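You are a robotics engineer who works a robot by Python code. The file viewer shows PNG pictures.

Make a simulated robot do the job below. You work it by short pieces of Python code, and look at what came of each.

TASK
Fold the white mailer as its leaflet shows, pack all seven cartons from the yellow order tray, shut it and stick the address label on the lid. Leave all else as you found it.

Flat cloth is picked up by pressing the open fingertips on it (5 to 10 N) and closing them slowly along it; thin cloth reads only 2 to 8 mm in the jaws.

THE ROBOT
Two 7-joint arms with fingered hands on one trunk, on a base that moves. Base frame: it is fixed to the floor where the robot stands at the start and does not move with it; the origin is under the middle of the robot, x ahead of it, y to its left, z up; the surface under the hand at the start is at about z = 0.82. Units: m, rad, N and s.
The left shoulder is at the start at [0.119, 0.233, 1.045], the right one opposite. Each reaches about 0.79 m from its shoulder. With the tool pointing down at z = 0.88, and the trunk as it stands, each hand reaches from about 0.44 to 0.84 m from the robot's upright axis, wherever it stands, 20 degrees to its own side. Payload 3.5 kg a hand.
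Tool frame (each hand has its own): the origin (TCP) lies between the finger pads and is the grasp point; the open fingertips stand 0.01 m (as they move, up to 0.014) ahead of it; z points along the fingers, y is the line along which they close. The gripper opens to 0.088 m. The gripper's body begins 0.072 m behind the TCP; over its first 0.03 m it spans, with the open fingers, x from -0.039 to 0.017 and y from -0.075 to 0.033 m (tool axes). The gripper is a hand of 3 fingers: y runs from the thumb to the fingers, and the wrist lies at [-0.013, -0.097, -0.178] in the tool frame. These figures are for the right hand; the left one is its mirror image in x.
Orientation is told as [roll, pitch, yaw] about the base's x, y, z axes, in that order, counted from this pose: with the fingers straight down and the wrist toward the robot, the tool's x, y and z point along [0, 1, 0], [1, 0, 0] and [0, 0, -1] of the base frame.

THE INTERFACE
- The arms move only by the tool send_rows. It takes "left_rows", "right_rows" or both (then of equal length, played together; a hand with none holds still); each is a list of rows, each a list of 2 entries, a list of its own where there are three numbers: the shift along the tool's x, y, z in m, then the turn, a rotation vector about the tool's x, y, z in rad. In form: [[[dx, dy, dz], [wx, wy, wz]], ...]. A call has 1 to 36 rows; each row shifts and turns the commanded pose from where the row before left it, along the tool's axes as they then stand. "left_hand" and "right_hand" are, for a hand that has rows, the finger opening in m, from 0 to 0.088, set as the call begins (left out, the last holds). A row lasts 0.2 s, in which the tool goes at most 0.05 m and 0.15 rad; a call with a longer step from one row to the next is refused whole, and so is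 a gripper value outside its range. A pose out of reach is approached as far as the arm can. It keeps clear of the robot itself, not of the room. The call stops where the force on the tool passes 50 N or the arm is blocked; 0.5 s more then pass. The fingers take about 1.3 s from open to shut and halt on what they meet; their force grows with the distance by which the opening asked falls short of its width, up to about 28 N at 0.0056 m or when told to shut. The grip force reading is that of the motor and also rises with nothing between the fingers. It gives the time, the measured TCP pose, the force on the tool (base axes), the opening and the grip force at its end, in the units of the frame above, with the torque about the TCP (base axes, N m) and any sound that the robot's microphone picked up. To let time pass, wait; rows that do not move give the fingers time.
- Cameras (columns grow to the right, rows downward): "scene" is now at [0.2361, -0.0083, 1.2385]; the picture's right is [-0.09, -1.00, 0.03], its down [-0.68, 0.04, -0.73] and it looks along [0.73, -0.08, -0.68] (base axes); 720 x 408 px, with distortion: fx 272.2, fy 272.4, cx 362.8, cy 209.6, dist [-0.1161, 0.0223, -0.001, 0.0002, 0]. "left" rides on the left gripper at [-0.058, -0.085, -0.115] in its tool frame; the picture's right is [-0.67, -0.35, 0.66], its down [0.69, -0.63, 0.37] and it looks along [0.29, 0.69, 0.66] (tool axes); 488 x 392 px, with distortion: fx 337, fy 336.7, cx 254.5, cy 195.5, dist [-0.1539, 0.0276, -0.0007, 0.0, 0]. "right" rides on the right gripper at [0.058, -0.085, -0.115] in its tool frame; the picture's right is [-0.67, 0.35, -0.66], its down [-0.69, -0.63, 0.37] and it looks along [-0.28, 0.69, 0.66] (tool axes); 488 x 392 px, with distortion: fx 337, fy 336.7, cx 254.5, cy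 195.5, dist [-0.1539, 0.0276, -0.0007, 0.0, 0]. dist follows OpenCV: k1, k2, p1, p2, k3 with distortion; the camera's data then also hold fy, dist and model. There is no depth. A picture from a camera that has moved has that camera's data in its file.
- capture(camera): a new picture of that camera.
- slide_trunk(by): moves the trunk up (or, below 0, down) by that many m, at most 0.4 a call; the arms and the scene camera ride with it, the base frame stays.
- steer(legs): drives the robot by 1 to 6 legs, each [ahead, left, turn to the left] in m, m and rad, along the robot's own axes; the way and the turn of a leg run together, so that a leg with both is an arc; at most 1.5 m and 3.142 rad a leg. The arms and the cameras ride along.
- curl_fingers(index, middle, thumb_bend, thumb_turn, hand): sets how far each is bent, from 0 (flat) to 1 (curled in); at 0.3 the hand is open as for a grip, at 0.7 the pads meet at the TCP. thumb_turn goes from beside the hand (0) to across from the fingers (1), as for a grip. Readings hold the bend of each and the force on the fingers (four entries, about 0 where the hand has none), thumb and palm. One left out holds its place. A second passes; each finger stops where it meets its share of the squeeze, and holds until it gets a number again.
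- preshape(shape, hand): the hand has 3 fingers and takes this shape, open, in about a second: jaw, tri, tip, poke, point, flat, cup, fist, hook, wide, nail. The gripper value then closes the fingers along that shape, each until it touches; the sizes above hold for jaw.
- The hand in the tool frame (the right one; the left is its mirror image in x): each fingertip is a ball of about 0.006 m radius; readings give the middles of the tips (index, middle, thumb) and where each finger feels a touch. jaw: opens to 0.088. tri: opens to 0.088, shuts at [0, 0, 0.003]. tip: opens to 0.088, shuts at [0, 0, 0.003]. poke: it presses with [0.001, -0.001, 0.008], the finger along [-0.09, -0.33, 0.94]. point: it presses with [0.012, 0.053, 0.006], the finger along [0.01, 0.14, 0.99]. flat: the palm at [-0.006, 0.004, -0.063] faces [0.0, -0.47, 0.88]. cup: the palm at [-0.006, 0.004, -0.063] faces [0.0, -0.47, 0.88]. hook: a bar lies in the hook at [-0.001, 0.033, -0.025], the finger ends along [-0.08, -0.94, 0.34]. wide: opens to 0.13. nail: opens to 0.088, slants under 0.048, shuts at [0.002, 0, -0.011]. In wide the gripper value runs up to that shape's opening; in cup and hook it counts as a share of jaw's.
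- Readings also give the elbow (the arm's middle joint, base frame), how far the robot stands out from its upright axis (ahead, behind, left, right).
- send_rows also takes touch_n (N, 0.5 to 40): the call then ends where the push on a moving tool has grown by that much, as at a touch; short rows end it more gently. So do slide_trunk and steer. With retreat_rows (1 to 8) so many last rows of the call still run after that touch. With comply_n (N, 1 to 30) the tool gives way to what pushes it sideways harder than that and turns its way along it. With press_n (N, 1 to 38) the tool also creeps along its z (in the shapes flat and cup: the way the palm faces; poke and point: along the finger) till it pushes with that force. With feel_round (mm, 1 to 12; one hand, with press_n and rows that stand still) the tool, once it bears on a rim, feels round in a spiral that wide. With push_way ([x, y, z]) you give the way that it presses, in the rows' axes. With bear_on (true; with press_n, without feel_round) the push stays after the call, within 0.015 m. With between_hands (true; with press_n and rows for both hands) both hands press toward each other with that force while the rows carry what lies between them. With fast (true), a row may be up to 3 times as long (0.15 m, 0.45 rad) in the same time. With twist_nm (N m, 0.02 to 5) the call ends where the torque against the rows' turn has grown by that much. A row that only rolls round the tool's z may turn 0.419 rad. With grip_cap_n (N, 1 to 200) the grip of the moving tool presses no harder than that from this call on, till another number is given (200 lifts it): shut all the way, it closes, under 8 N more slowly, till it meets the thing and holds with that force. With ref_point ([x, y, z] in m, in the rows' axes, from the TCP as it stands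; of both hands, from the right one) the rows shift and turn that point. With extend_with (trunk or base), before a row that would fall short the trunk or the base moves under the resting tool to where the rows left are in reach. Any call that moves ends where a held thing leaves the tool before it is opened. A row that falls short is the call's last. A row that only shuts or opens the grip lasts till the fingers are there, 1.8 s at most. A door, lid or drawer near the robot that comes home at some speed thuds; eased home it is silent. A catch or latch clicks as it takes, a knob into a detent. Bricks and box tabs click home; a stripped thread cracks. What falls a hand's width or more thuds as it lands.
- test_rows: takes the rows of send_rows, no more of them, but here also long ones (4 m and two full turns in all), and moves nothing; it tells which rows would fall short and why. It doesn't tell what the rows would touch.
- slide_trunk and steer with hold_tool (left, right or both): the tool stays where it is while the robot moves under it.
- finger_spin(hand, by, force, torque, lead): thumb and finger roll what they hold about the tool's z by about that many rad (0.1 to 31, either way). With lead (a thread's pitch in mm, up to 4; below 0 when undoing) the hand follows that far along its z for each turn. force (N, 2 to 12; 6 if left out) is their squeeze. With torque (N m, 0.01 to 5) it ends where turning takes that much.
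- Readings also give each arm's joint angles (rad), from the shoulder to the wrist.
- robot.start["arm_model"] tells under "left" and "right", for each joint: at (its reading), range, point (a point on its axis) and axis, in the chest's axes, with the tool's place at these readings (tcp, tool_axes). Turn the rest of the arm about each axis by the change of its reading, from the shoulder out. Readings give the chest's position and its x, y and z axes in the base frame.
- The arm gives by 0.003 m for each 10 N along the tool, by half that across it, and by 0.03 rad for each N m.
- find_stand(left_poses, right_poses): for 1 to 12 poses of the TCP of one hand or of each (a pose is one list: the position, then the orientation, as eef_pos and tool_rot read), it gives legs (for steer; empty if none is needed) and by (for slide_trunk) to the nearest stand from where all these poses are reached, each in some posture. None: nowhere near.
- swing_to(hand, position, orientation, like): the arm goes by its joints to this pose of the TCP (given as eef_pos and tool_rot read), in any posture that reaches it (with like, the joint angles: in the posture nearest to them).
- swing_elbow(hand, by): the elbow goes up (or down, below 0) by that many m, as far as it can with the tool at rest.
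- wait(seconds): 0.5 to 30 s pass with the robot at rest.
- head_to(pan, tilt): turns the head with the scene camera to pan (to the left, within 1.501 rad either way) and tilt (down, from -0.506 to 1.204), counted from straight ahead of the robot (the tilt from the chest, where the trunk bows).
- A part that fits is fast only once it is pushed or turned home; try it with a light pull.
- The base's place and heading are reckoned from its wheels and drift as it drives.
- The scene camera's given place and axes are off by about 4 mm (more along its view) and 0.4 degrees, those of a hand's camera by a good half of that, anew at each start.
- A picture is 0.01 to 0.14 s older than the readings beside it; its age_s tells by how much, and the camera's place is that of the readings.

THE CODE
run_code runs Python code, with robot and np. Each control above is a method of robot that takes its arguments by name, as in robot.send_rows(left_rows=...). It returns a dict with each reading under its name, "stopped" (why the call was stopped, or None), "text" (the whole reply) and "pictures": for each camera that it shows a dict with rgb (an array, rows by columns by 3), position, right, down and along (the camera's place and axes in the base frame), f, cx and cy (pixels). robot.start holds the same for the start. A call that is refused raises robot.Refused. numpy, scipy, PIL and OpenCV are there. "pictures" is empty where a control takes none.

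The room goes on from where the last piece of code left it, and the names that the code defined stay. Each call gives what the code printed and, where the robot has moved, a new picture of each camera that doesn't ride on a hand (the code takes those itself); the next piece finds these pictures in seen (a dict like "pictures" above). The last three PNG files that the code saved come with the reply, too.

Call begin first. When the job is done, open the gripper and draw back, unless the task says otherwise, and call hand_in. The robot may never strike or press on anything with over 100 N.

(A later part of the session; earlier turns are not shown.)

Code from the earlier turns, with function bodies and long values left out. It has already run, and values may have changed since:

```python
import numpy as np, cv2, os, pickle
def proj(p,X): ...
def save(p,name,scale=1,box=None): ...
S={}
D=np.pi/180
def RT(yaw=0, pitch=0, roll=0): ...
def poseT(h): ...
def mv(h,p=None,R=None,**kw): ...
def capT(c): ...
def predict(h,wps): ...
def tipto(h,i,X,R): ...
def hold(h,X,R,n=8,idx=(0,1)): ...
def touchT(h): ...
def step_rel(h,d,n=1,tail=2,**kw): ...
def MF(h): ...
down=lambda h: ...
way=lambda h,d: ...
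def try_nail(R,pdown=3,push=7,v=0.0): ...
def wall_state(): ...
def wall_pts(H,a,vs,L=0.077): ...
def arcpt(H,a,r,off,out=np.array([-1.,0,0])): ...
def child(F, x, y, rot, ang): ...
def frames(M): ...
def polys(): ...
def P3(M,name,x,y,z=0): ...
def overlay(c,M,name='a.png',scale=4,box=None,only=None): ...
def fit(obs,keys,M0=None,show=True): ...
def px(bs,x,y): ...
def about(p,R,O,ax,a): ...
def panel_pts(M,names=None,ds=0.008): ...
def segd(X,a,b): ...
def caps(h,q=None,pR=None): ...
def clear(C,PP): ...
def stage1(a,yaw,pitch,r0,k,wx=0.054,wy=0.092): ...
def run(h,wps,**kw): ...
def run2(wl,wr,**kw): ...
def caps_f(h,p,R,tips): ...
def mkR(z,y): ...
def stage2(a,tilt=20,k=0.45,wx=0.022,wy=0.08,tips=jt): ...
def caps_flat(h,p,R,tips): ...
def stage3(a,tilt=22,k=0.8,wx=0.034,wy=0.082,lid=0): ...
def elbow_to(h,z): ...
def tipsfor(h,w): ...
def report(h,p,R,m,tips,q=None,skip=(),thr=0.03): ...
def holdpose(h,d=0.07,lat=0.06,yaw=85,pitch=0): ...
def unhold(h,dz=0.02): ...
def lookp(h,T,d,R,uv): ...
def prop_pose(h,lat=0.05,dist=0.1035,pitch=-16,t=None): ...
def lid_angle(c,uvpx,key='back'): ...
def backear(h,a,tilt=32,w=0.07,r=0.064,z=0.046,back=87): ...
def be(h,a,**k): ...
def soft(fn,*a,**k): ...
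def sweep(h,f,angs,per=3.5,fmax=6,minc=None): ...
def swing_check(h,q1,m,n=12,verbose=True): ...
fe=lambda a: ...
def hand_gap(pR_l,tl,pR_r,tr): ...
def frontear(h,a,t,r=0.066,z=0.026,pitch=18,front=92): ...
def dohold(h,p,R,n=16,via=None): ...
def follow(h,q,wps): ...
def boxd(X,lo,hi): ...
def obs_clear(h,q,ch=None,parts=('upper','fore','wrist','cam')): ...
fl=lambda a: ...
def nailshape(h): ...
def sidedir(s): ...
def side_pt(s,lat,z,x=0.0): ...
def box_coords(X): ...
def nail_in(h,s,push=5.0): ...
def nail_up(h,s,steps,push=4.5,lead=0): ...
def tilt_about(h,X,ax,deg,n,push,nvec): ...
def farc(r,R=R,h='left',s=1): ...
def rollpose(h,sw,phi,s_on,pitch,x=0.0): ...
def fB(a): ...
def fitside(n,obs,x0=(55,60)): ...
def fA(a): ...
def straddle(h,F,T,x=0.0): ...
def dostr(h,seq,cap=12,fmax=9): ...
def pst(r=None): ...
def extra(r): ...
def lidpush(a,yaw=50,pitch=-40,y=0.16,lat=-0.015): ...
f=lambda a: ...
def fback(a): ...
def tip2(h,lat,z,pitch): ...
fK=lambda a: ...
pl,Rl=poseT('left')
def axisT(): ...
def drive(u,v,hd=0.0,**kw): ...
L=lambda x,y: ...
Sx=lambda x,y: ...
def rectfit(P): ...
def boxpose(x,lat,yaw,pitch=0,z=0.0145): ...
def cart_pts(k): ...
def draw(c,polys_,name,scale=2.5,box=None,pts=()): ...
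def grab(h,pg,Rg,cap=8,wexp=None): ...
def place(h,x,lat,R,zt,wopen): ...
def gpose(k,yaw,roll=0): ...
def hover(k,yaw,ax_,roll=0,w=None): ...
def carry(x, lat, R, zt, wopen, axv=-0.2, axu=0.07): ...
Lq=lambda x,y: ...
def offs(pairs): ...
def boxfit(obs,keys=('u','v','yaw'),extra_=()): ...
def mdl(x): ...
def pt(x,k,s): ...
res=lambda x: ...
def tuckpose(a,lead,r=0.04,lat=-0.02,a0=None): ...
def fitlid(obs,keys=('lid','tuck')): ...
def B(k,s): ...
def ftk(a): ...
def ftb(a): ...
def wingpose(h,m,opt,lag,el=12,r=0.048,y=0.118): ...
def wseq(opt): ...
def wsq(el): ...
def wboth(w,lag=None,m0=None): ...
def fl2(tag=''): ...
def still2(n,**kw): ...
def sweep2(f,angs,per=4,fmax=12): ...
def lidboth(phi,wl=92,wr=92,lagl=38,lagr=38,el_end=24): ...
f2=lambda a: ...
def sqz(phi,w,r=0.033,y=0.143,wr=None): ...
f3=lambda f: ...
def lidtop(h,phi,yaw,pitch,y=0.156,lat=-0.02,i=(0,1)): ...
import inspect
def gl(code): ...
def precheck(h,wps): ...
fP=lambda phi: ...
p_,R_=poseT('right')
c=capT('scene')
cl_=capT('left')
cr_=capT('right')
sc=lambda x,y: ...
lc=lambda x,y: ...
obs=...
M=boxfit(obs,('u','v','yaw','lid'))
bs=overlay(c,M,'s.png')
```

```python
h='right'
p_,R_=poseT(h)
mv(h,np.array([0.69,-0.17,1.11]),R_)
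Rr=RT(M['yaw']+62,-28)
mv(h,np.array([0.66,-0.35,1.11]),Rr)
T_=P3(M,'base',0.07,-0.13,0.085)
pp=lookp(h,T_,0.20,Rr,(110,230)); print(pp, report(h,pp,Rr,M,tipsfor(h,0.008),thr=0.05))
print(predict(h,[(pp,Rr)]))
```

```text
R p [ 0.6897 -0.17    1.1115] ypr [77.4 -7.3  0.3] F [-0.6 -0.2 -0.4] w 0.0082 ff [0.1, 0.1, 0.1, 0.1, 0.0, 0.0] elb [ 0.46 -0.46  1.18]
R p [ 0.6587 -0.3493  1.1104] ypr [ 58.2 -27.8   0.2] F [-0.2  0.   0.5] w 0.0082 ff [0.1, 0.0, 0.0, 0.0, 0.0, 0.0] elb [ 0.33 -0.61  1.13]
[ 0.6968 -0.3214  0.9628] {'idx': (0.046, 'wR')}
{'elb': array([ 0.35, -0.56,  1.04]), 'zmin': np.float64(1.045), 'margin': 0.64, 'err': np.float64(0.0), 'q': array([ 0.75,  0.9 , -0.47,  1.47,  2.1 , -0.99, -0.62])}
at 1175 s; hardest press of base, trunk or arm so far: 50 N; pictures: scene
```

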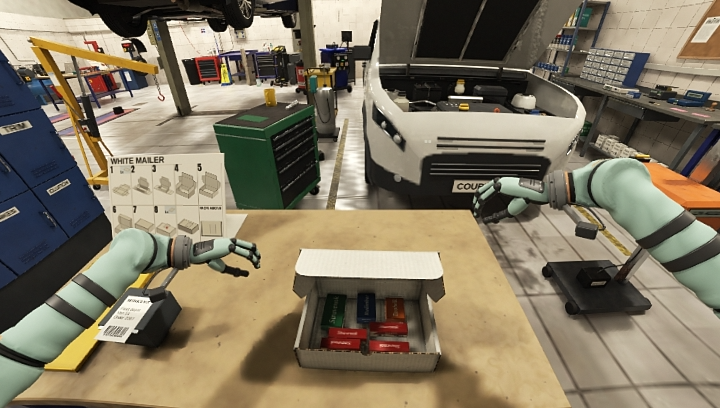

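```python
mv(h,pp+np.array([0,-0.01,0.05]),Rr); mv(h,pp,Rr)
cr_=capT('right'); uv=proj(cr_,T_); print(uv)
save(cr_,'r.png',2.5)
x_,y_=int(uv[0]),int(uv[1]); save(cr_,'r2.png',7,(max(0,x_-80),y_-80,x_+80,y_+70))
```

```text
R p [ 0.6963 -0.3323  1.013 ] ypr [ 58.6 -28.1  -0.3] F [ 0.1 -0.3 -0.8] w 0.0082 ff [0.1, 0.1, 0.1, 0.0, 0.0, 0.0] elb [ 0.35 -0.58  1.07]
R p [ 0.698  -0.3214  0.9632] ypr [ 58.6 -28.1  -0.3] F [ 0.2 -0.2  0.2] w 0.0082 ff [0.0, 0.1, 0.0, 0.0, 0.1, 0.1] elb [ 0.34 -0.56  1.05]
[109.5926 230.1412]
at 1177 s; hardest press of base, trunk or arm so far: 50 N; pictures: scene, r.png, r2.png
```

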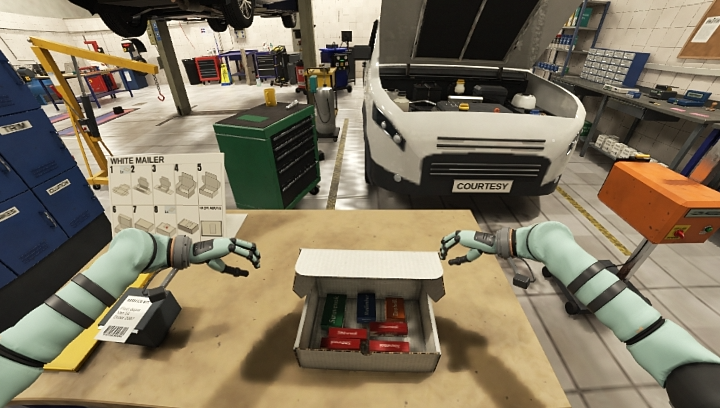

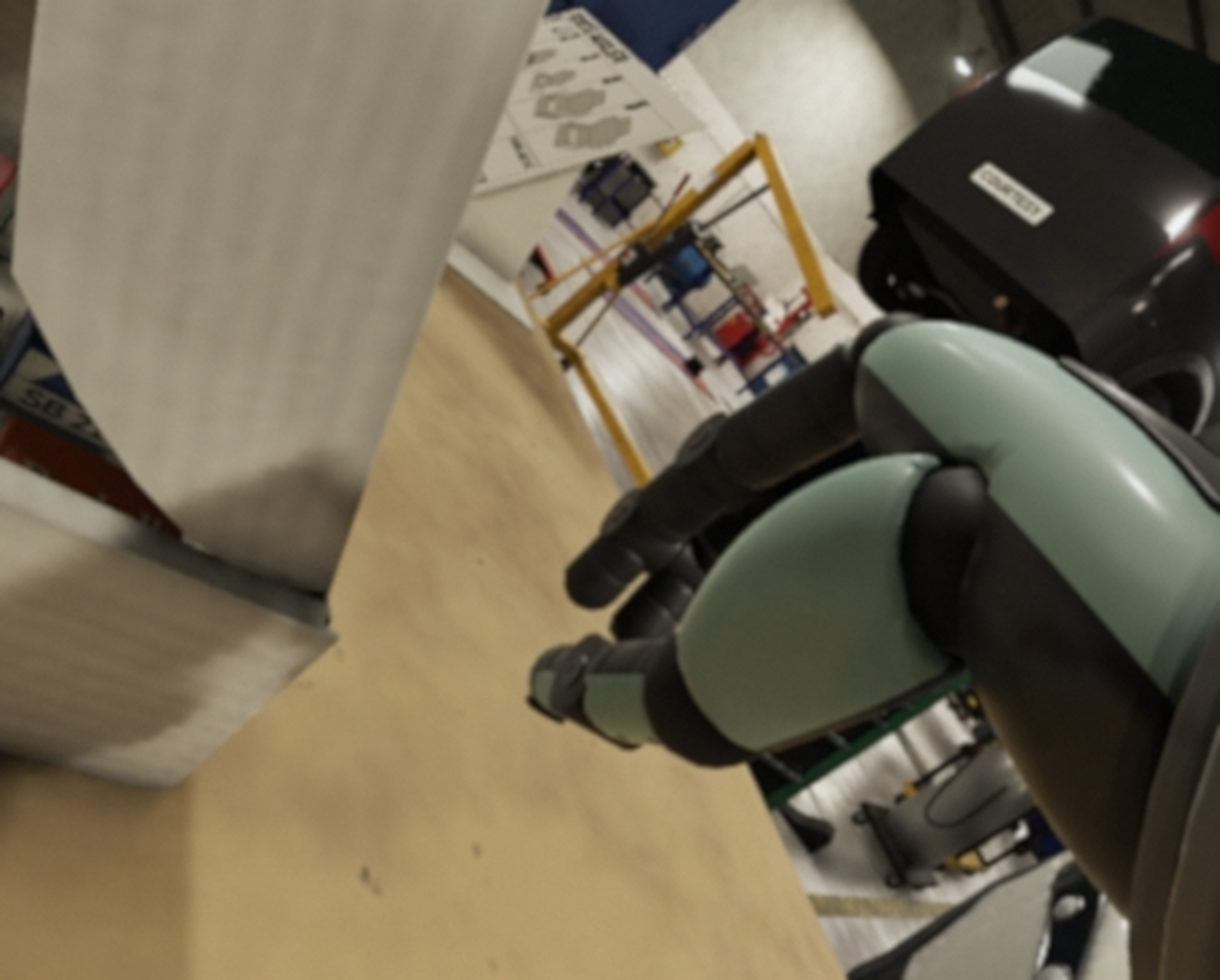

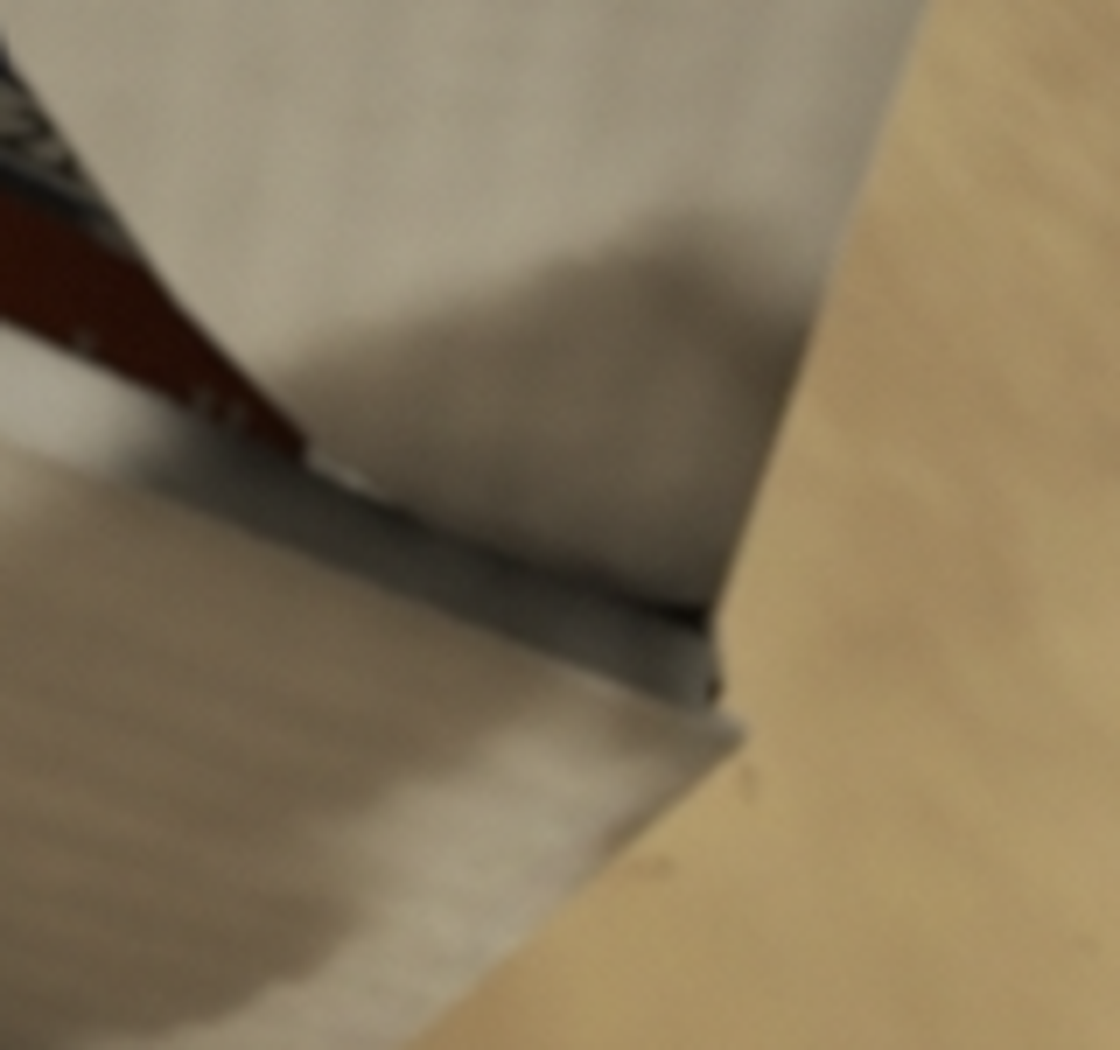

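```python
def sq2(w,phi=27.5,r=0.053,y=0.098,yaw=70,pitch=-45,wr=None):
    m=dict(M,lid=phi,wL=w,wR=w if wr is None else wr); out=[]
    for hh,s in(('left',1),('right',-1)):
        X=P3(m,'wL' if s>0 else 'wR',r,-s*y,-0.0072); R=RT(M['yaw']-s*yaw,pitch)
        out.append((tipto(hh,(0,1),X,R),R))
    return out[0],out[1],m
for yaw,pitch in [(70,-45),(65,-55),(60,-45)]:
  for w_ in (83,100,118):
    a_,b_,m=sq2(w_,yaw=yaw,pitch=pitch)
    print(yaw,pitch,w_,a_[0].round(3),b_[0].round(3))
    print('    ',report('left',*a_,m,np.array(S['left_fingertips']),thr=0.015)); print('    ',report('right',*b_,m,np.array(S['right_fingertips']),thr=0.015))
  print(predict('left',[a_]),predict('right',[b_]))
```

```text
70 -45 83 [0.618 0.017 0.957] [ 0.6   -0.284  0.961]
     {'idx': (-0.002, 'wL'), 'mid': (0.004, 'wL')}
     {'idx': (-0.002, 'wR'), 'mid': (0.004, 'wR'), 'tht': (0.012, 'wR')}
70 -45 100 [0.615 0.002 0.957] [ 0.599 -0.268  0.961]
     {'idx': (-0.001, 'wL'), 'mid': (0.003, 'wL')}
     {'idx': (-0.001, 'wR'), 'mid': (0.002, 'wR')}
70 -45 118 [ 0.617 -0.015  0.958] [ 0.603 -0.252  0.962]
     {'idx': (0.002, 'wL'), 'mid': (0.001, 'wL')}
     {'idx': (0.001, 'wR'), 'mid': (0.001, 'wR')}
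{'elb': array([0.33, 0.32, 0.99]), 'zmin': np.float64(0.988), 'margin': 0.41, 'err': np.float64(0.0), 'q': array([ 0.51,  0.8 , -0.43,  1.73,  2.31, -0.87, -0.95])} {'elb': array([ 0.28, -0.55,  0.98]), 'zmin': np.float64(0.978), 'margin': 0.65, 'err': np.float64(0.0), 'q': array([ 0.43,  0.79, -0.33,  1.8 ,  2.21, -0.86, -0.86])}
65 -55 83 [0.617 0.015 0.955] [ 0.6   -0.283  0.96 ]
     {'idx': (-0.003, 'wL'), 'mid': (0.005, 'wL')}
     {'idx': (-0.003, 'wR'), 'mid': (0.004, 'wR'), 'tht': (0.009, 'wR')}
65 -55 100 [ 0.615 -0.001  0.954] [ 0.599 -0.267  0.959]
     {'idx': (-0.001, 'wL'), 'mid': (0.003, 'wL')}
     {'idx': (-0.001, 'wR'), 'mid': (0.003, 'wR'), 'tht': (0.013, 'wR')}
65 -55 118 [ 0.617 -0.017  0.956] [ 0.603 -0.251  0.96 ]
     {'idx': (0.001, 'wL'), 'mid': (0.001, 'wL')}
     {'idx': (0.001, 'wR'), 'mid': (0.001, 'wR')}
{'elb': array([0.3 , 0.3 , 0.95]), 'zmin': np.float64(0.95), 'margin': 0.41, 'err': np.float64(0.0), 'q': array([ 0.38,  0.67, -0.32,  1.73,  2.36, -0.82, -1.13])} {'elb': array([ 0.25, -0.52,  0.94]), 'zmin': np.float64(0.941), 'margin': 0.6, 'err': np.float64(0.0), 'q': array([ 0.31,  0.65, -0.23,  1.8 ,  2.26, -0.81, -1.05])}
60 -45 83 [0.616 0.016 0.957] [ 0.599 -0.283  0.961]
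     {'idx': (-0.003, 'wL'), 'mid': (0.005, 'wL')}
     {'idx': (-0.003, 'wR'), 'mid': (0.005, 'wR'), 'tht': (0.011, 'wR')}
60 -45 100 [0.613 0.    0.957] [ 0.598 -0.267  0.961]
     {'idx': (-0.002, 'wL'), 'mid': (0.004, 'wL')}
     {'idx': (-0.002, 'wR'), 'mid': (0.003, 'wR')}
60 -45 118 [ 0.615 -0.016  0.958] [ 0.602 -0.251  0.962]
     {'idx': (0.0, 'wL'), 'mid': (0.002, 'wL')}
     {'idx': (-0.0, 'wR'), 'mid': (0.002, 'wR')}
{'elb': array([0.31, 0.33, 0.99]), 'zmin': np.float64(0.993), 'margin': 0.46, 'err': np.float64(0.0), 'q': array([ 0.46,  0.86, -0.48,  1.88,  2.04, -0.56, -0.82])} {'elb': array([ 0.26, -0.56,  0.98]), 'zmin': np.float64(0.982), 'margin': 0.57, 'err': np.float64(0.0), 'q': array([ 0.37,  0.84, -0.38,  1.94,  1.9 , -0.58, -0.7 ])}
at 1177 s; hardest press of base, trunk or arm so far: 50 N; pictures: none, as the robot has not moved
```

```python
a_,b_,m=sq2(83)
oL=sidedir(1); oR=sidedir(-1); print(oL,oR)
oL=np.array([-np.sin(M['yaw']*D),np.cos(M['yaw']*D),0]); oR=-oL
run2([(a_[0]+oL*0.05+[0,0,0.01],a_[1])],[(b_[0]+oR*0.05+[0,0,0.01],b_[1])])
run2([(a_[0]+oL*0.012,a_[1])],[(b_[0]+oR*0.012,b_[1])],step=0.015)
sweep2(sq2,[72,80,86,92,100],per=2,fmax=8)
c=capT('scene'); bs=overlay(c,dict(M,wL=100,wR=100),'s.png')
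```

```text
[0.0635 0.998  0.    ] [-0.0635 -0.998  -0.    ]
L p [0.6223 0.0659 0.9662] ypr [-73.7 -45.    0.3] F [ 0.6 -0.1 -0.5] w 0.0195 ff [0.0, 0.0, 0.0, 0.0, 0.1, 0.1] elb [0.31 0.35 1.01]
R p [ 0.5967 -0.335   0.9715] ypr [ 66.2 -44.8   0.2] F [-0.  -0.8 -0.7] w 0.0082 ff [0.0, 0.1, 0.0, 0.1, 0.0, 0.0] elb [ 0.25 -0.58  1.  ]
L p [0.618  0.0286 0.9571] ypr [-74.  -45.3  -0.1] F [-0.1  0.3  0.7] w 0.0195 ff [0.0, 0.0, 0.0, 0.0, 0.0, 0.0] elb [0.31 0.33 0.99]
R p [ 0.5982 -0.2949  0.9613] ypr [ 65.9 -45.3   0.5] F [-0.   0.6  0.4] w 0.0082 ff [0.0, 0.0, 0.0, 0.0, 0.0, 0.0] elb [ 0.26 -0.57  0.99]
80 L [-0.3 -0.4  0. ] [0.6, 0.0] 0.0 0.0189 R [-0.5 -0.9  0.5] [0.7, 0.1] 0.0 0.0071
86 L [ 1.1  0.8 -0.7] [0.9, 0.0] 0.0 0.0197 R [ 0.  -0.6 -0.8] [0.6, 0.1] 0.1 0.0075
92 L [0.8 1.4 0.7] [1.2, 0.0] 0.0 0.0197 R [-0.  -1.1 -0.1] [0.0, 1.3] 0.0 0.0063
100 L [-0.2  0.3  0.1] [0.3, 1.7] 0.0 0.0203 R [ 1.1 -3.  -0.1] [0.0, 2.3] 0.0 0.0064
at 1186 s; hardest press of base, trunk or arm so far: 50 N; pictures: scene, s.png
```

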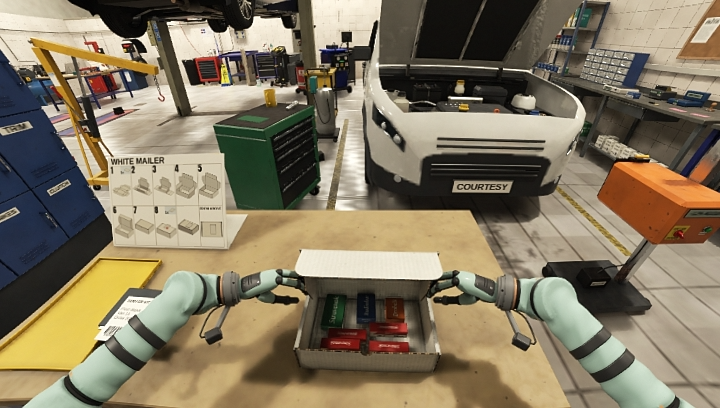

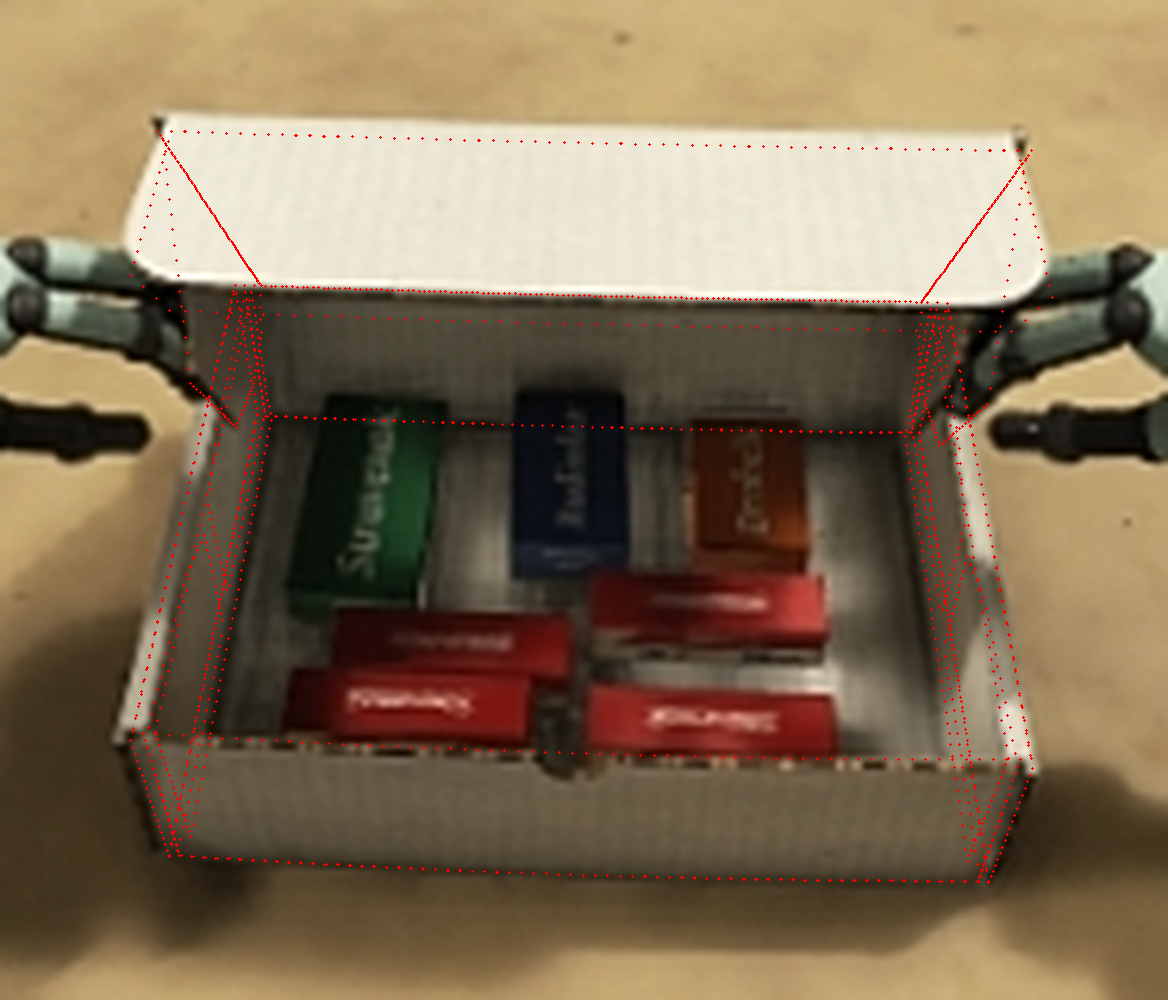

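```python
sweep2(sq2,[100,107,114,120],per=2,fmax=8)
c=capT('scene'); bs=overlay(c,dict(M,wL=120,wR=120),'s.png')
cl_=capT('left'); overlay(cl_,dict(M,wL=120,wR=120),'l.png',scale=2.5,box=(0,0,488,392))
```

```text
107 L [-0.2  2.7  1. ] [0.0, 2.4] 0.1 0.0201 R [ 0.2 -3.  -0.2] [0.0, 2.4] 0.0 0.0064
114 L [1.  2.7 0.1] [0.0, 2.4] 0.0 0.02 R [ 0.1 -1.6  0.7] [0.1, 2.1] 0.1 0.0065
120 L [-1.   2.   0.2] [0.0, 1.7] 0.0 0.0196 R [-0.  -3.3  0.5] [0.0, 2.0] 0.0 0.0065
at 1189 s; hardest press of base, trunk or arm so far: 50 N; pictures: scene, s.png, l.png
```

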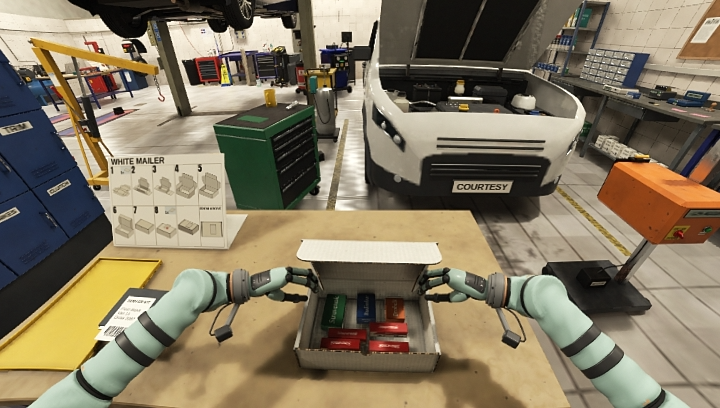

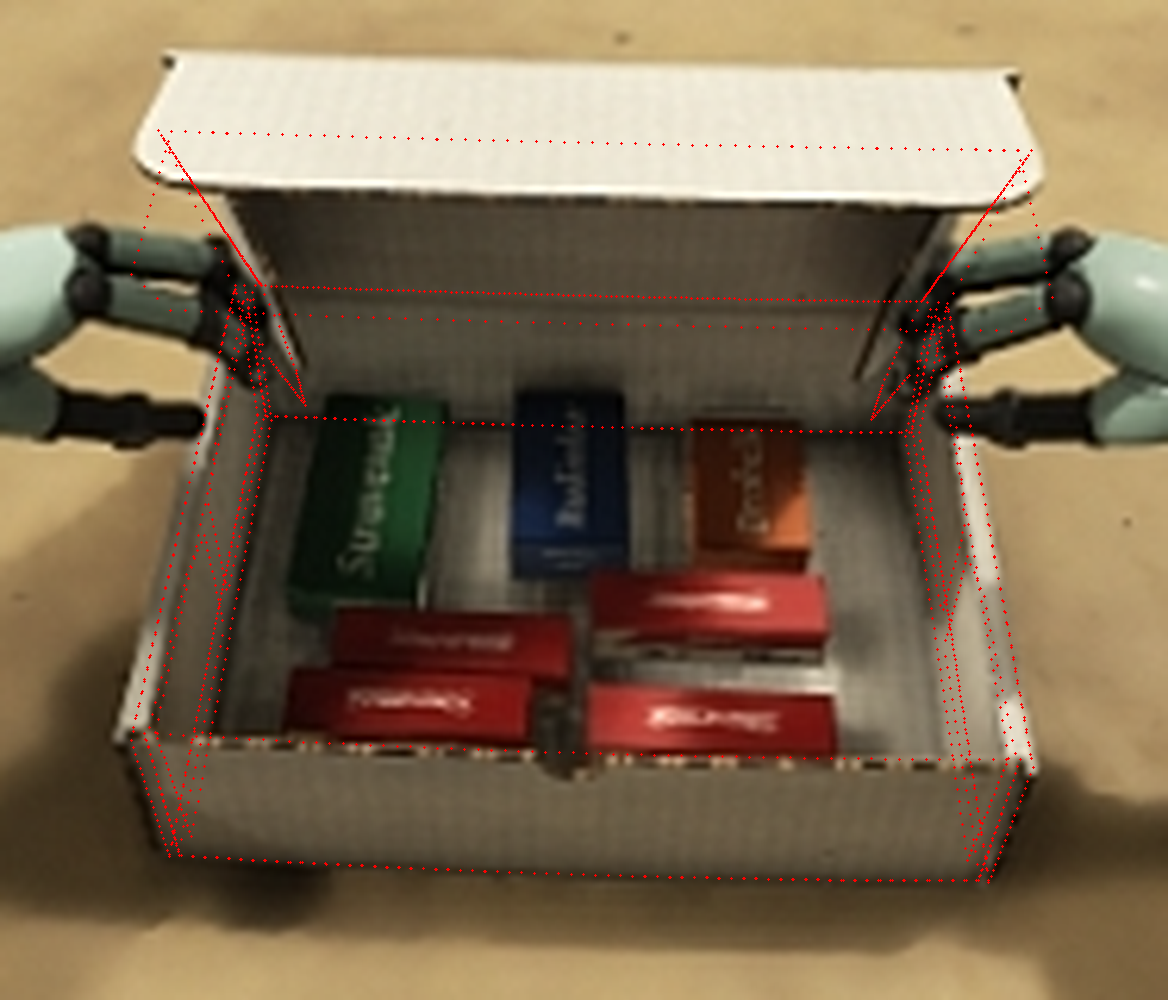

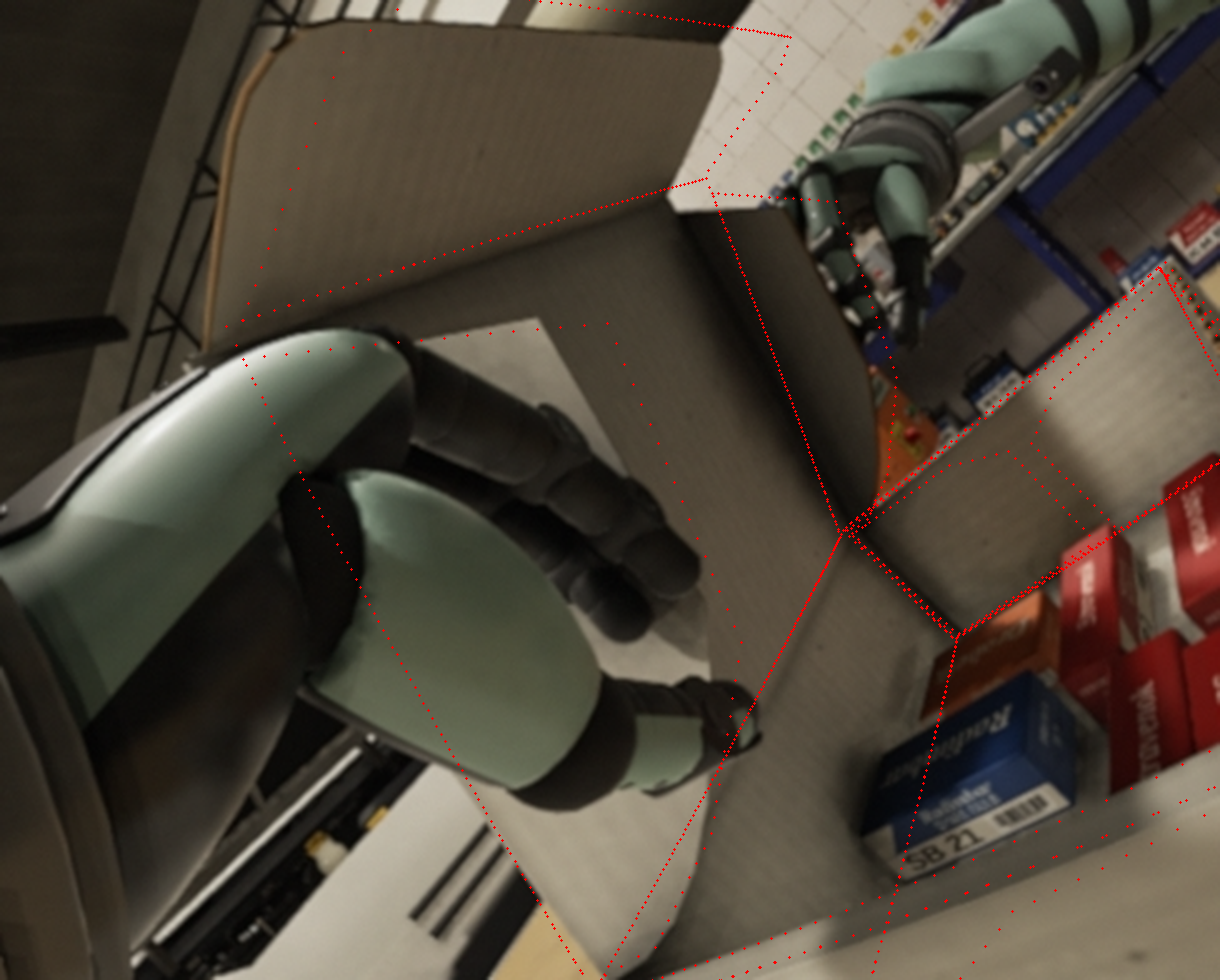

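```python
sweep2(sq2,[120,112,104,98,93,89,85,81,74],per=1.5,fmax=8)
c=capT('scene'); bs=overlay(c,dict(M,wL=90,wR=90),'s.png')
cl_=capT('left'); overlay(cl_,dict(M,wL=90,wR=90),'l.png',scale=2.5,box=(0,0,488,392))
```

```text
112 L [-1.4  1.5 -0.2] [0.0, 1.0] 0.1 0.0196 R [-0.9 -0.5  0. ] [0.0, 1.1] 0.0 0.0068
104 L [ 0.6 -0.3  0. ] [0.1, 0.5] 0.0 0.0199 R [-0.1 -0.5 -0.3] [0.1, 0.5] 0.0 0.007
98 L [ 0.7 -0.3  0.1] [0.1, 0.5] 0.0 0.0203 R [-1.3 -0.4 -0.2] [0.0, 0.3] 0.0 0.0061
93 L [-0.5 -0.1  0.4] [0.1, 0.0] 0.1 0.02 R [-0.1  0.8 -0.6] [0.0, 0.3] 0.1 0.0065
89 L [ 0.5  0.7 -0.1] [0.1, 0.1] 0.0 0.0201 R [-0.1 -0.1  0.1] [0.1, 0.0] 0.0 0.0066
85 L [0.1 1.  0. ] [0.0, 0.0] 0.1 0.02 R [-0.3 -0.2 -0.2] [0.1, 0.0] 0.0 0.0066
81 L [0.4 0.  0.4] [0.0, 0.0] 0.1 0.02 R [-0.2 -0.4 -0.7] [0.0, 0.0] 0.0 0.0066
74 L [-0.1  0.2  0.2] [0.0, 0.0] 0.0 0.02 R [ 1.   0.3 -0.4] [0.0, 0.0] 0.0 0.0066
at 1198 s; hardest press of base, trunk or arm so far: 50 N; pictures: scene, s.png, l.png
```

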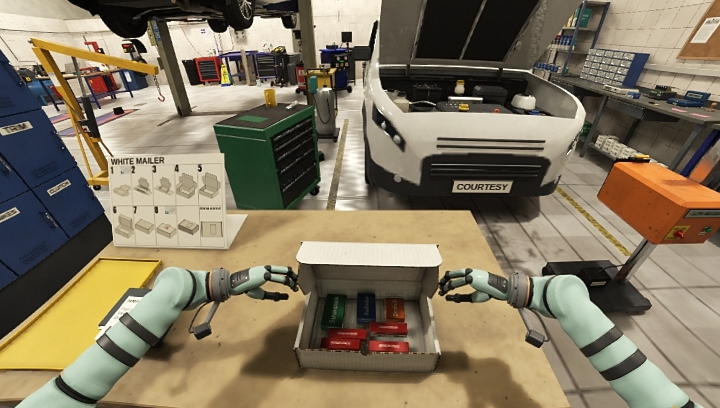

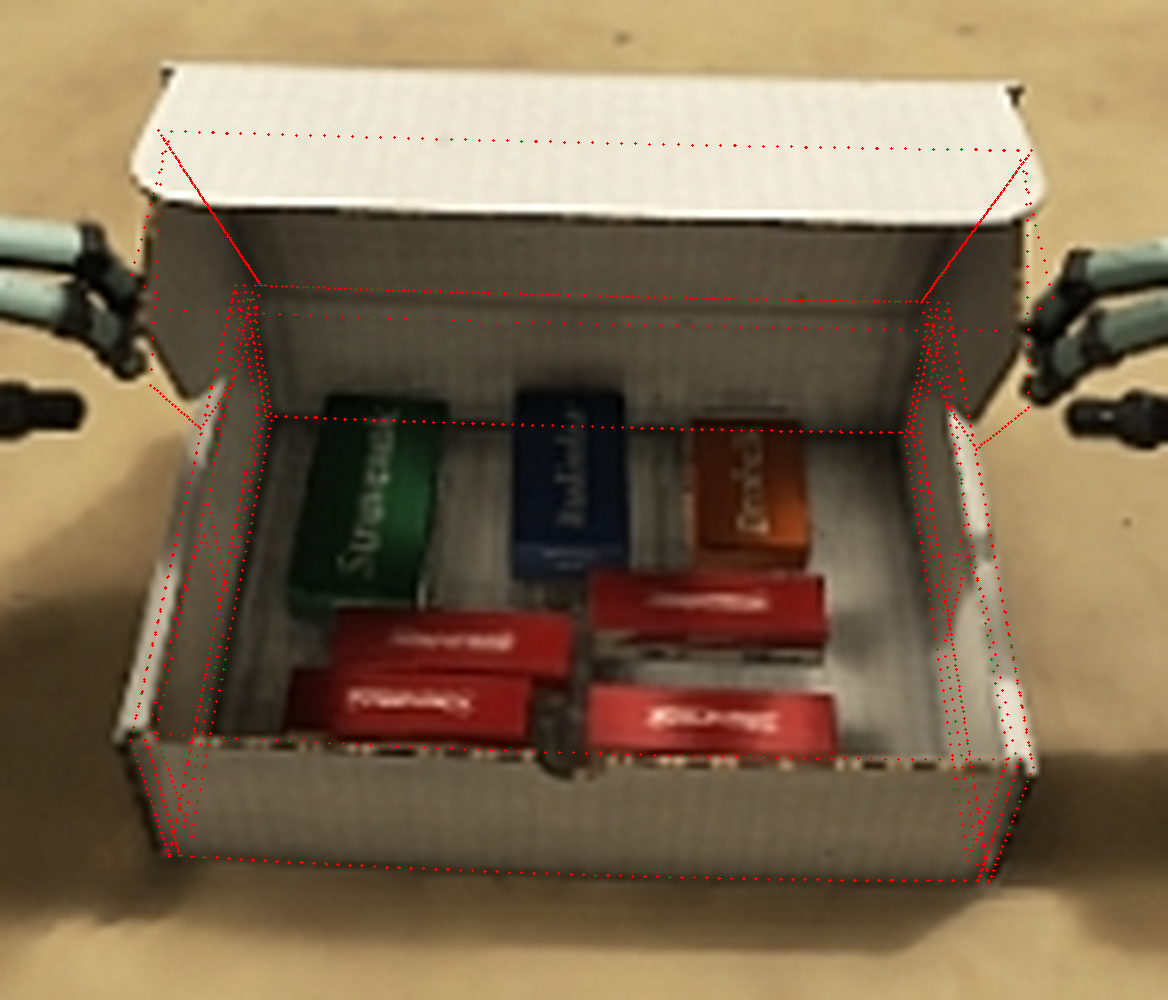

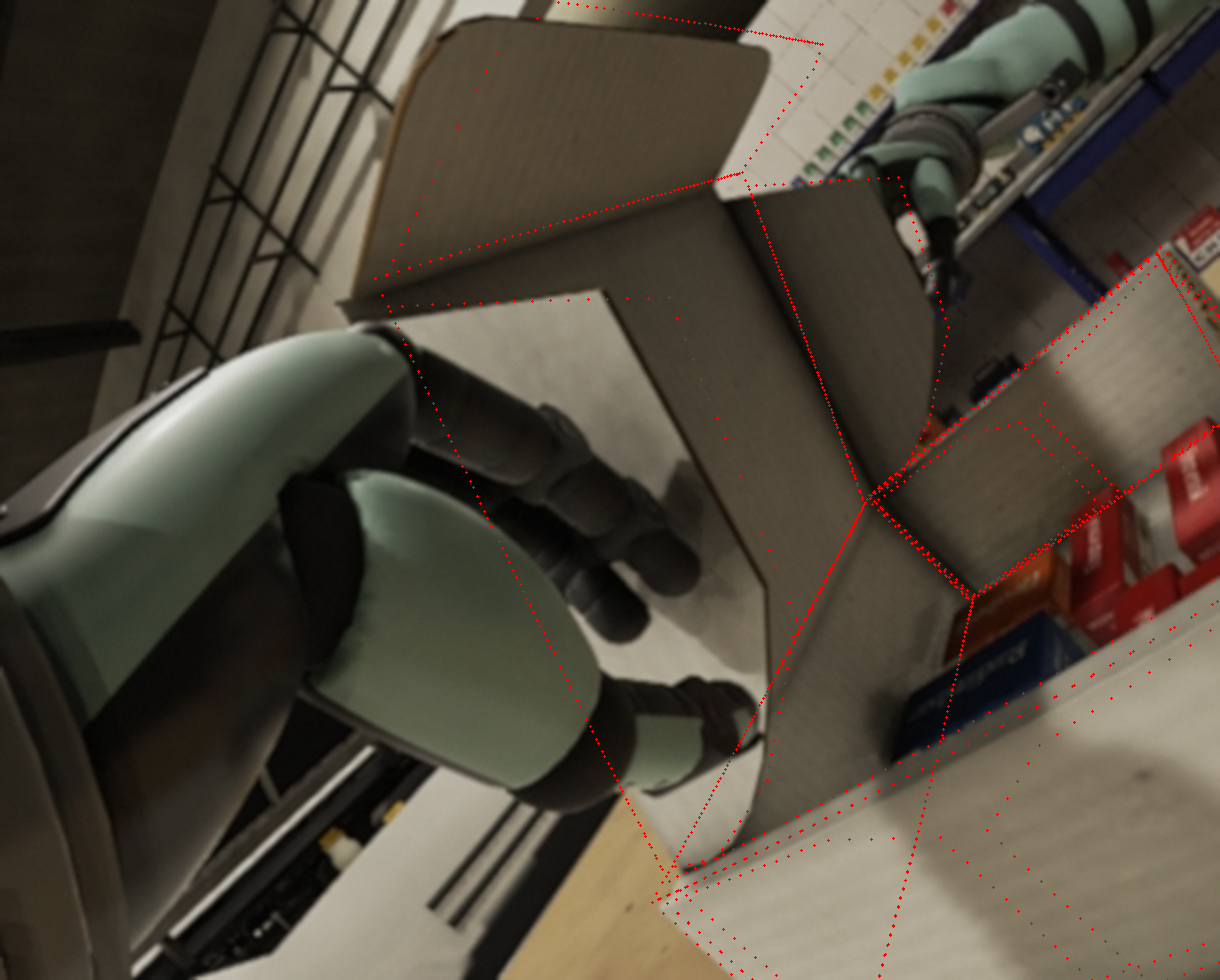

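```python
pl_,Rl_=poseT('left'); pr_,Rr_=poseT('right')
run2([(pl_+oL*0.06+[0,0,0.02],Rl_)],[(pr_+oR*0.06+[0,0,0.02],Rr_)])
run2([(side_pt(1,0.25,1.0,0.02),RT(M['yaw']-70,-35))],[(side_pt(-1,0.23,1.12,0.03),RT(M['yaw']+68,-22))])
c=capT('scene'); cl_=capT('left'); cr_=capT('right')
M['wL']=M['wR']=89; M['lid']=21; M['tuck']=57
bs=overlay(c,M,'s.png'); overlay(cl_,M,'l.png',scale=2.5,box=(0,0,488,392)); overlay(cr_,M,'r.png',scale=2.5,box=(0,0,488,392))
```

```text
L p [0.6244 0.0846 0.9799] ypr [-73.9 -45.4   0.3] F [-0.2  0.  -0.3] w 0.02 ff [0.0, 0.0, 0.0, 0.1, 0.0, 0.0] elb [0.3  0.35 1.01]
R p [ 0.5984 -0.3535  0.9812] ypr [ 66.4 -45.   -0.1] F [-0.4  0.5 -0.1] w 0.0066 ff [0.0, 0.0, 0.0, 0.0, 0.0, 0.0] elb [ 0.25 -0.59  1.01]
L p [0.6482 0.1114 1.    ] ypr [-73.8 -35.   -0.1] F [ 1.  -0.6 -0.2] w 0.02 ff [0.0, 0.0, 0.0, 0.0, 0.1, 0.0] elb [0.33 0.37 1.06]
R p [ 0.6295 -0.3662  1.1199] ypr [ 64.3 -21.9   0.1] F [-0.3 -0.2  0.2] w 0.0066 ff [0.0, 0.0, 0.1, 0.0, 0.1, 0.1] elb [ 0.32 -0.61  1.15]
at 1200 s; hardest press of base, trunk or arm so far: 50 N; pictures: scene, s.png, l.png, r.png
```

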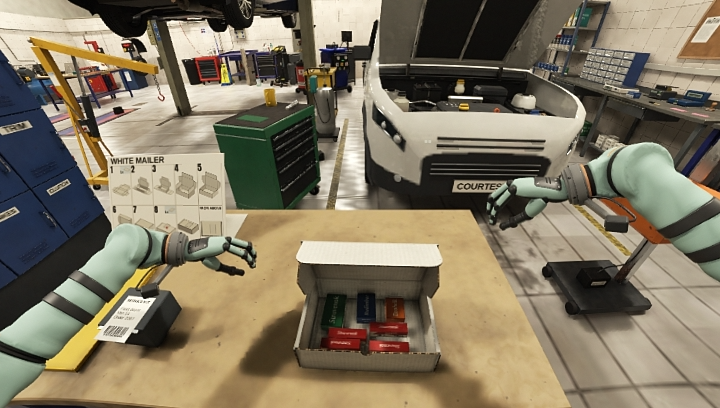

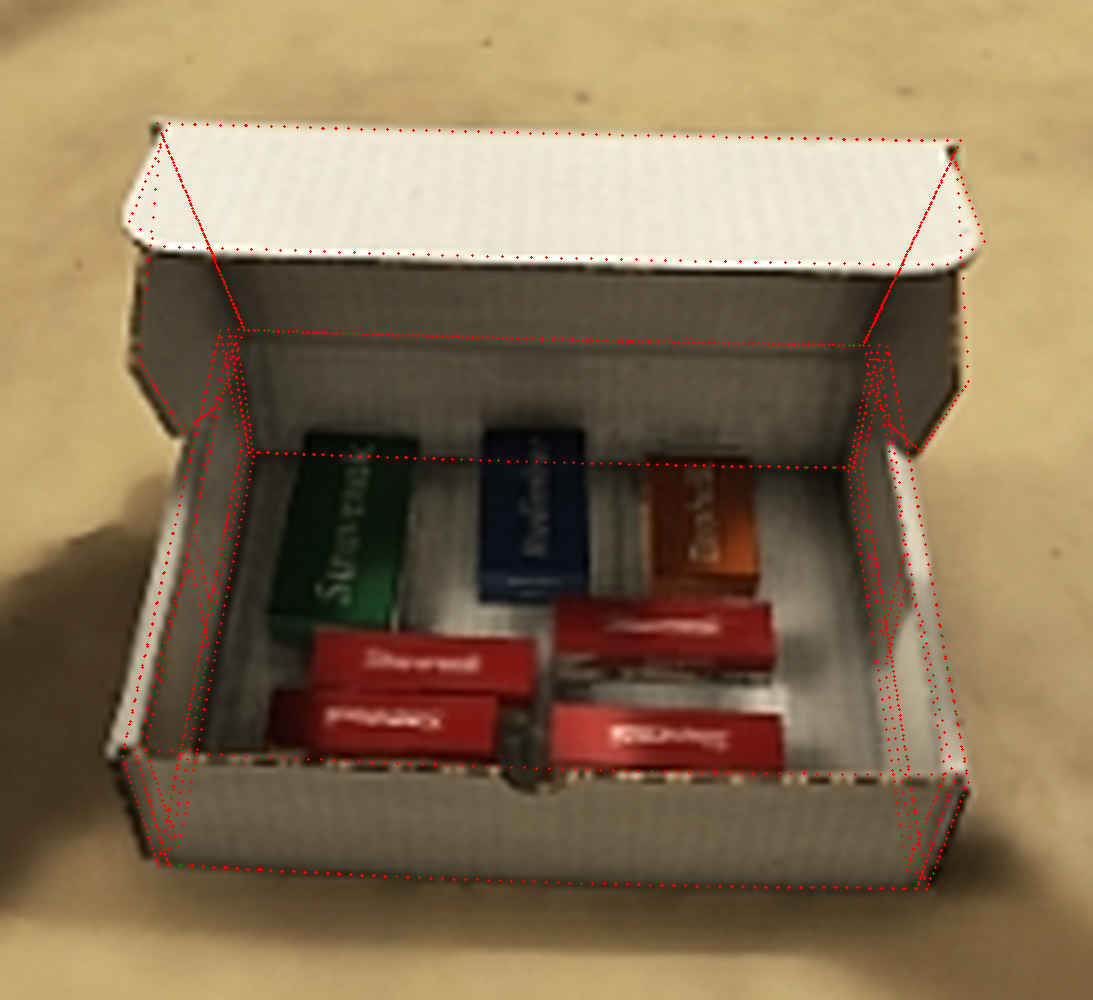

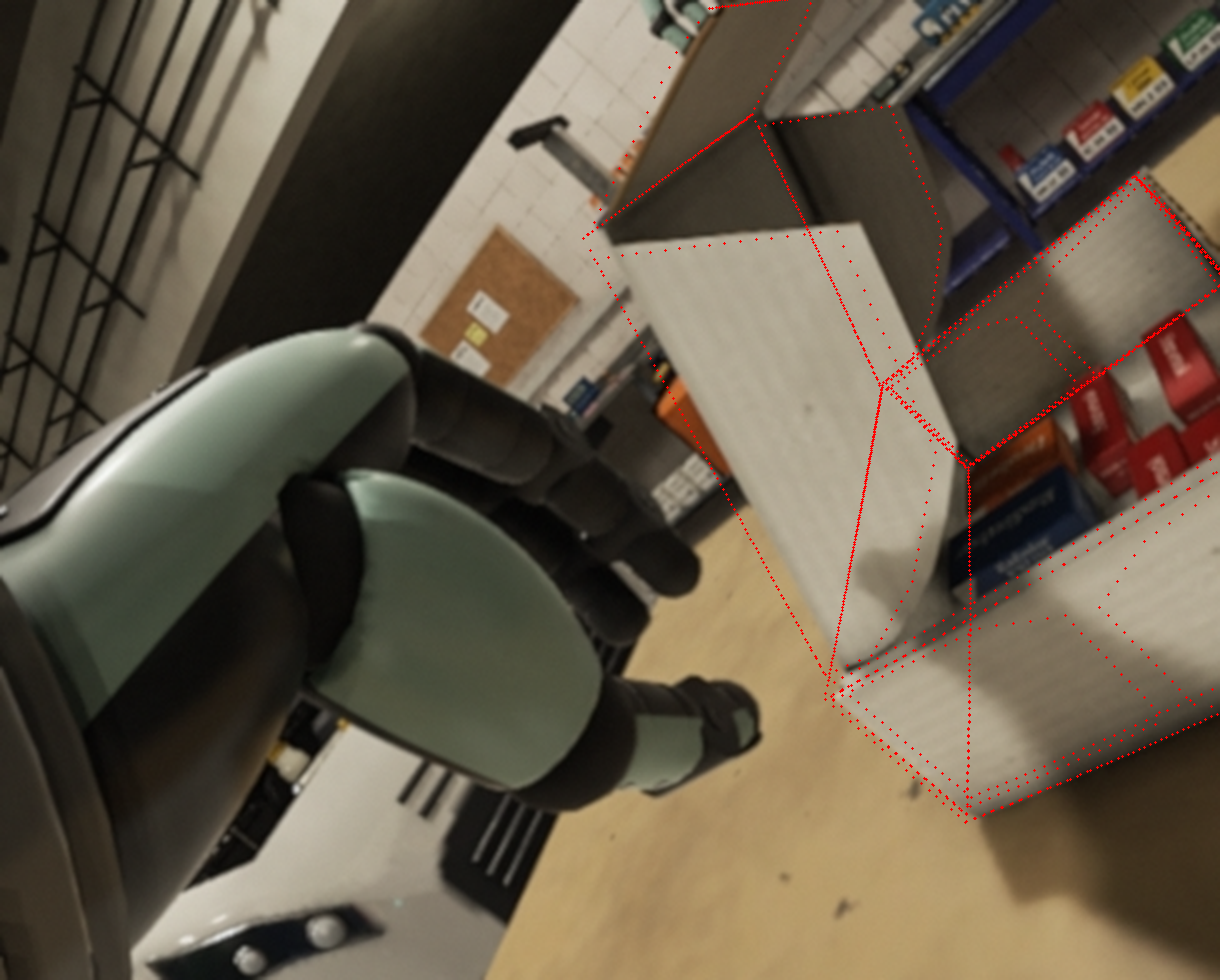

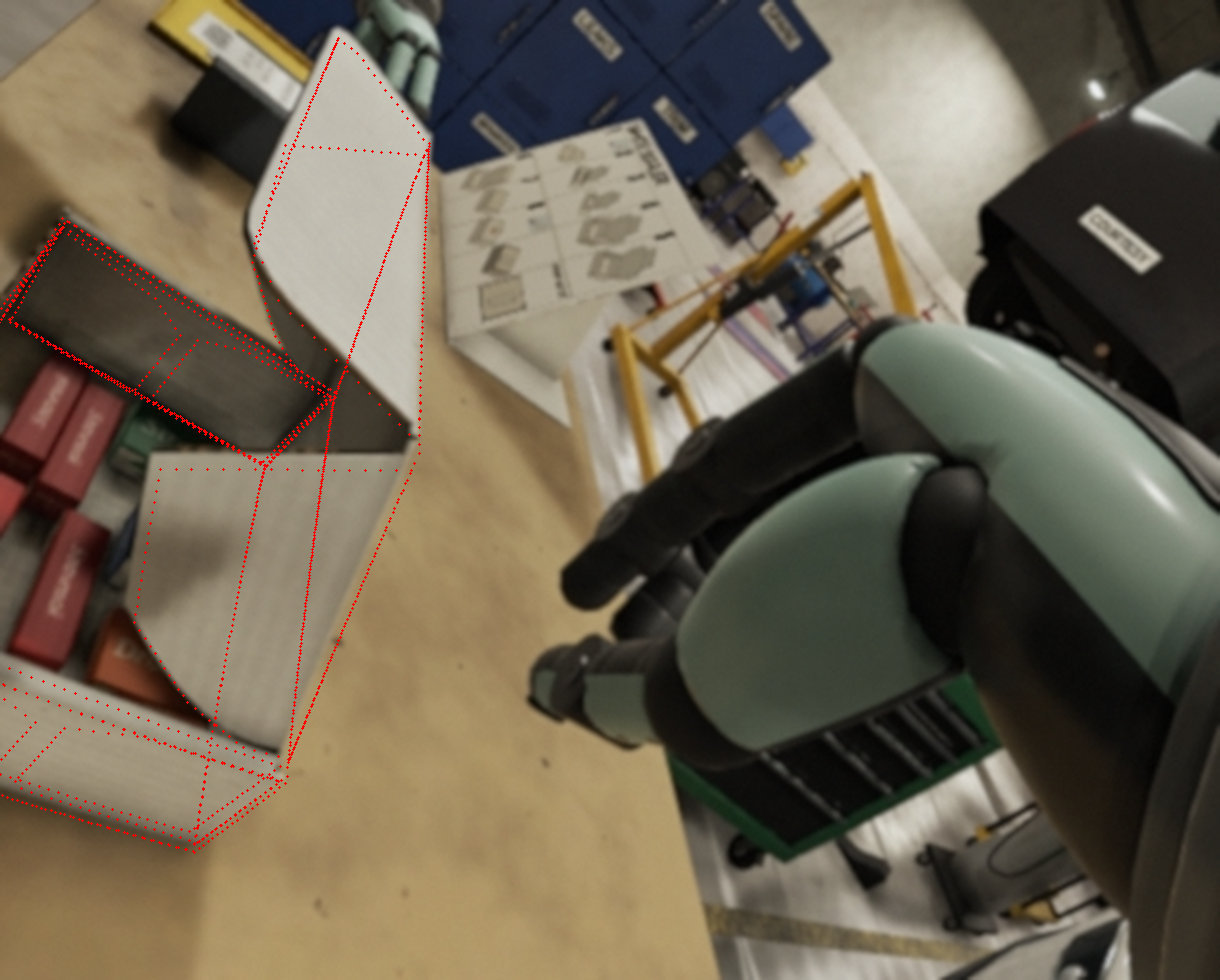

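```python
M['lid']=22.5; h='right'
fP=lambda phi: lidtop('right',phi,78,-7,y=0.158,lat=-0.003,i=0)
pa,Ra,_=fP(15)
mv(h,np.array([pa[0],-0.27,1.125]),Ra,quiet=True)
mv(h,np.array([pa[0],pa[1],1.11]),Ra,quiet=True)
mv(h,pa,Ra,step=0.02)
sweep(h,fP,[15,22,26,29,32,35,38],per=1.5,fmax=1.5)
c=capT('scene'); bs=overlay(c,dict(M,lid=38),'s.png')
```

```text
R p [ 0.6736 -0.1528  1.0593] ypr [74.2 -7.2  0.2] F [0.1 0.6 0.3] w 0.0066 ff [0.0, 0.0, 0.0, 0.0, 0.0, 0.1] elb [ 0.46 -0.47  1.15]
22 [-0.2  1.5 -0.4] [0.1, 0.1, 0.0, 0.1, 0.0, 0.1] []
26 [-0.1 -0.3  0.5] [0.0, 0.1, 0.0, 0.0, 0.2, 0.1] []
29 [0.1 0.7 0.5] [0.1, 0.1, 0.0, 0.0, 0.2, 0.1] []
32 [-0.2  0.6 -0.1] [0.0, 0.0, 0.0, 0.1, 0.7, 0.0] [array([ 0.6231, -0.159 ,  1.0339])]
35 [1.2 0.7 1.3] [0.0, 0.1, 0.0, 0.0, 0.9, 0.0] [array([ 0.62  , -0.1609,  1.0263])]
38 [ 0.5 -0.2  0.8] [0.1, 0.0, 0.0, 0.0, 1.0, 0.1] [array([ 0.6106, -0.1627,  1.0228])]
at 1210 s; hardest press of base, trunk or arm so far: 50 N; pictures: scene, s.png
```

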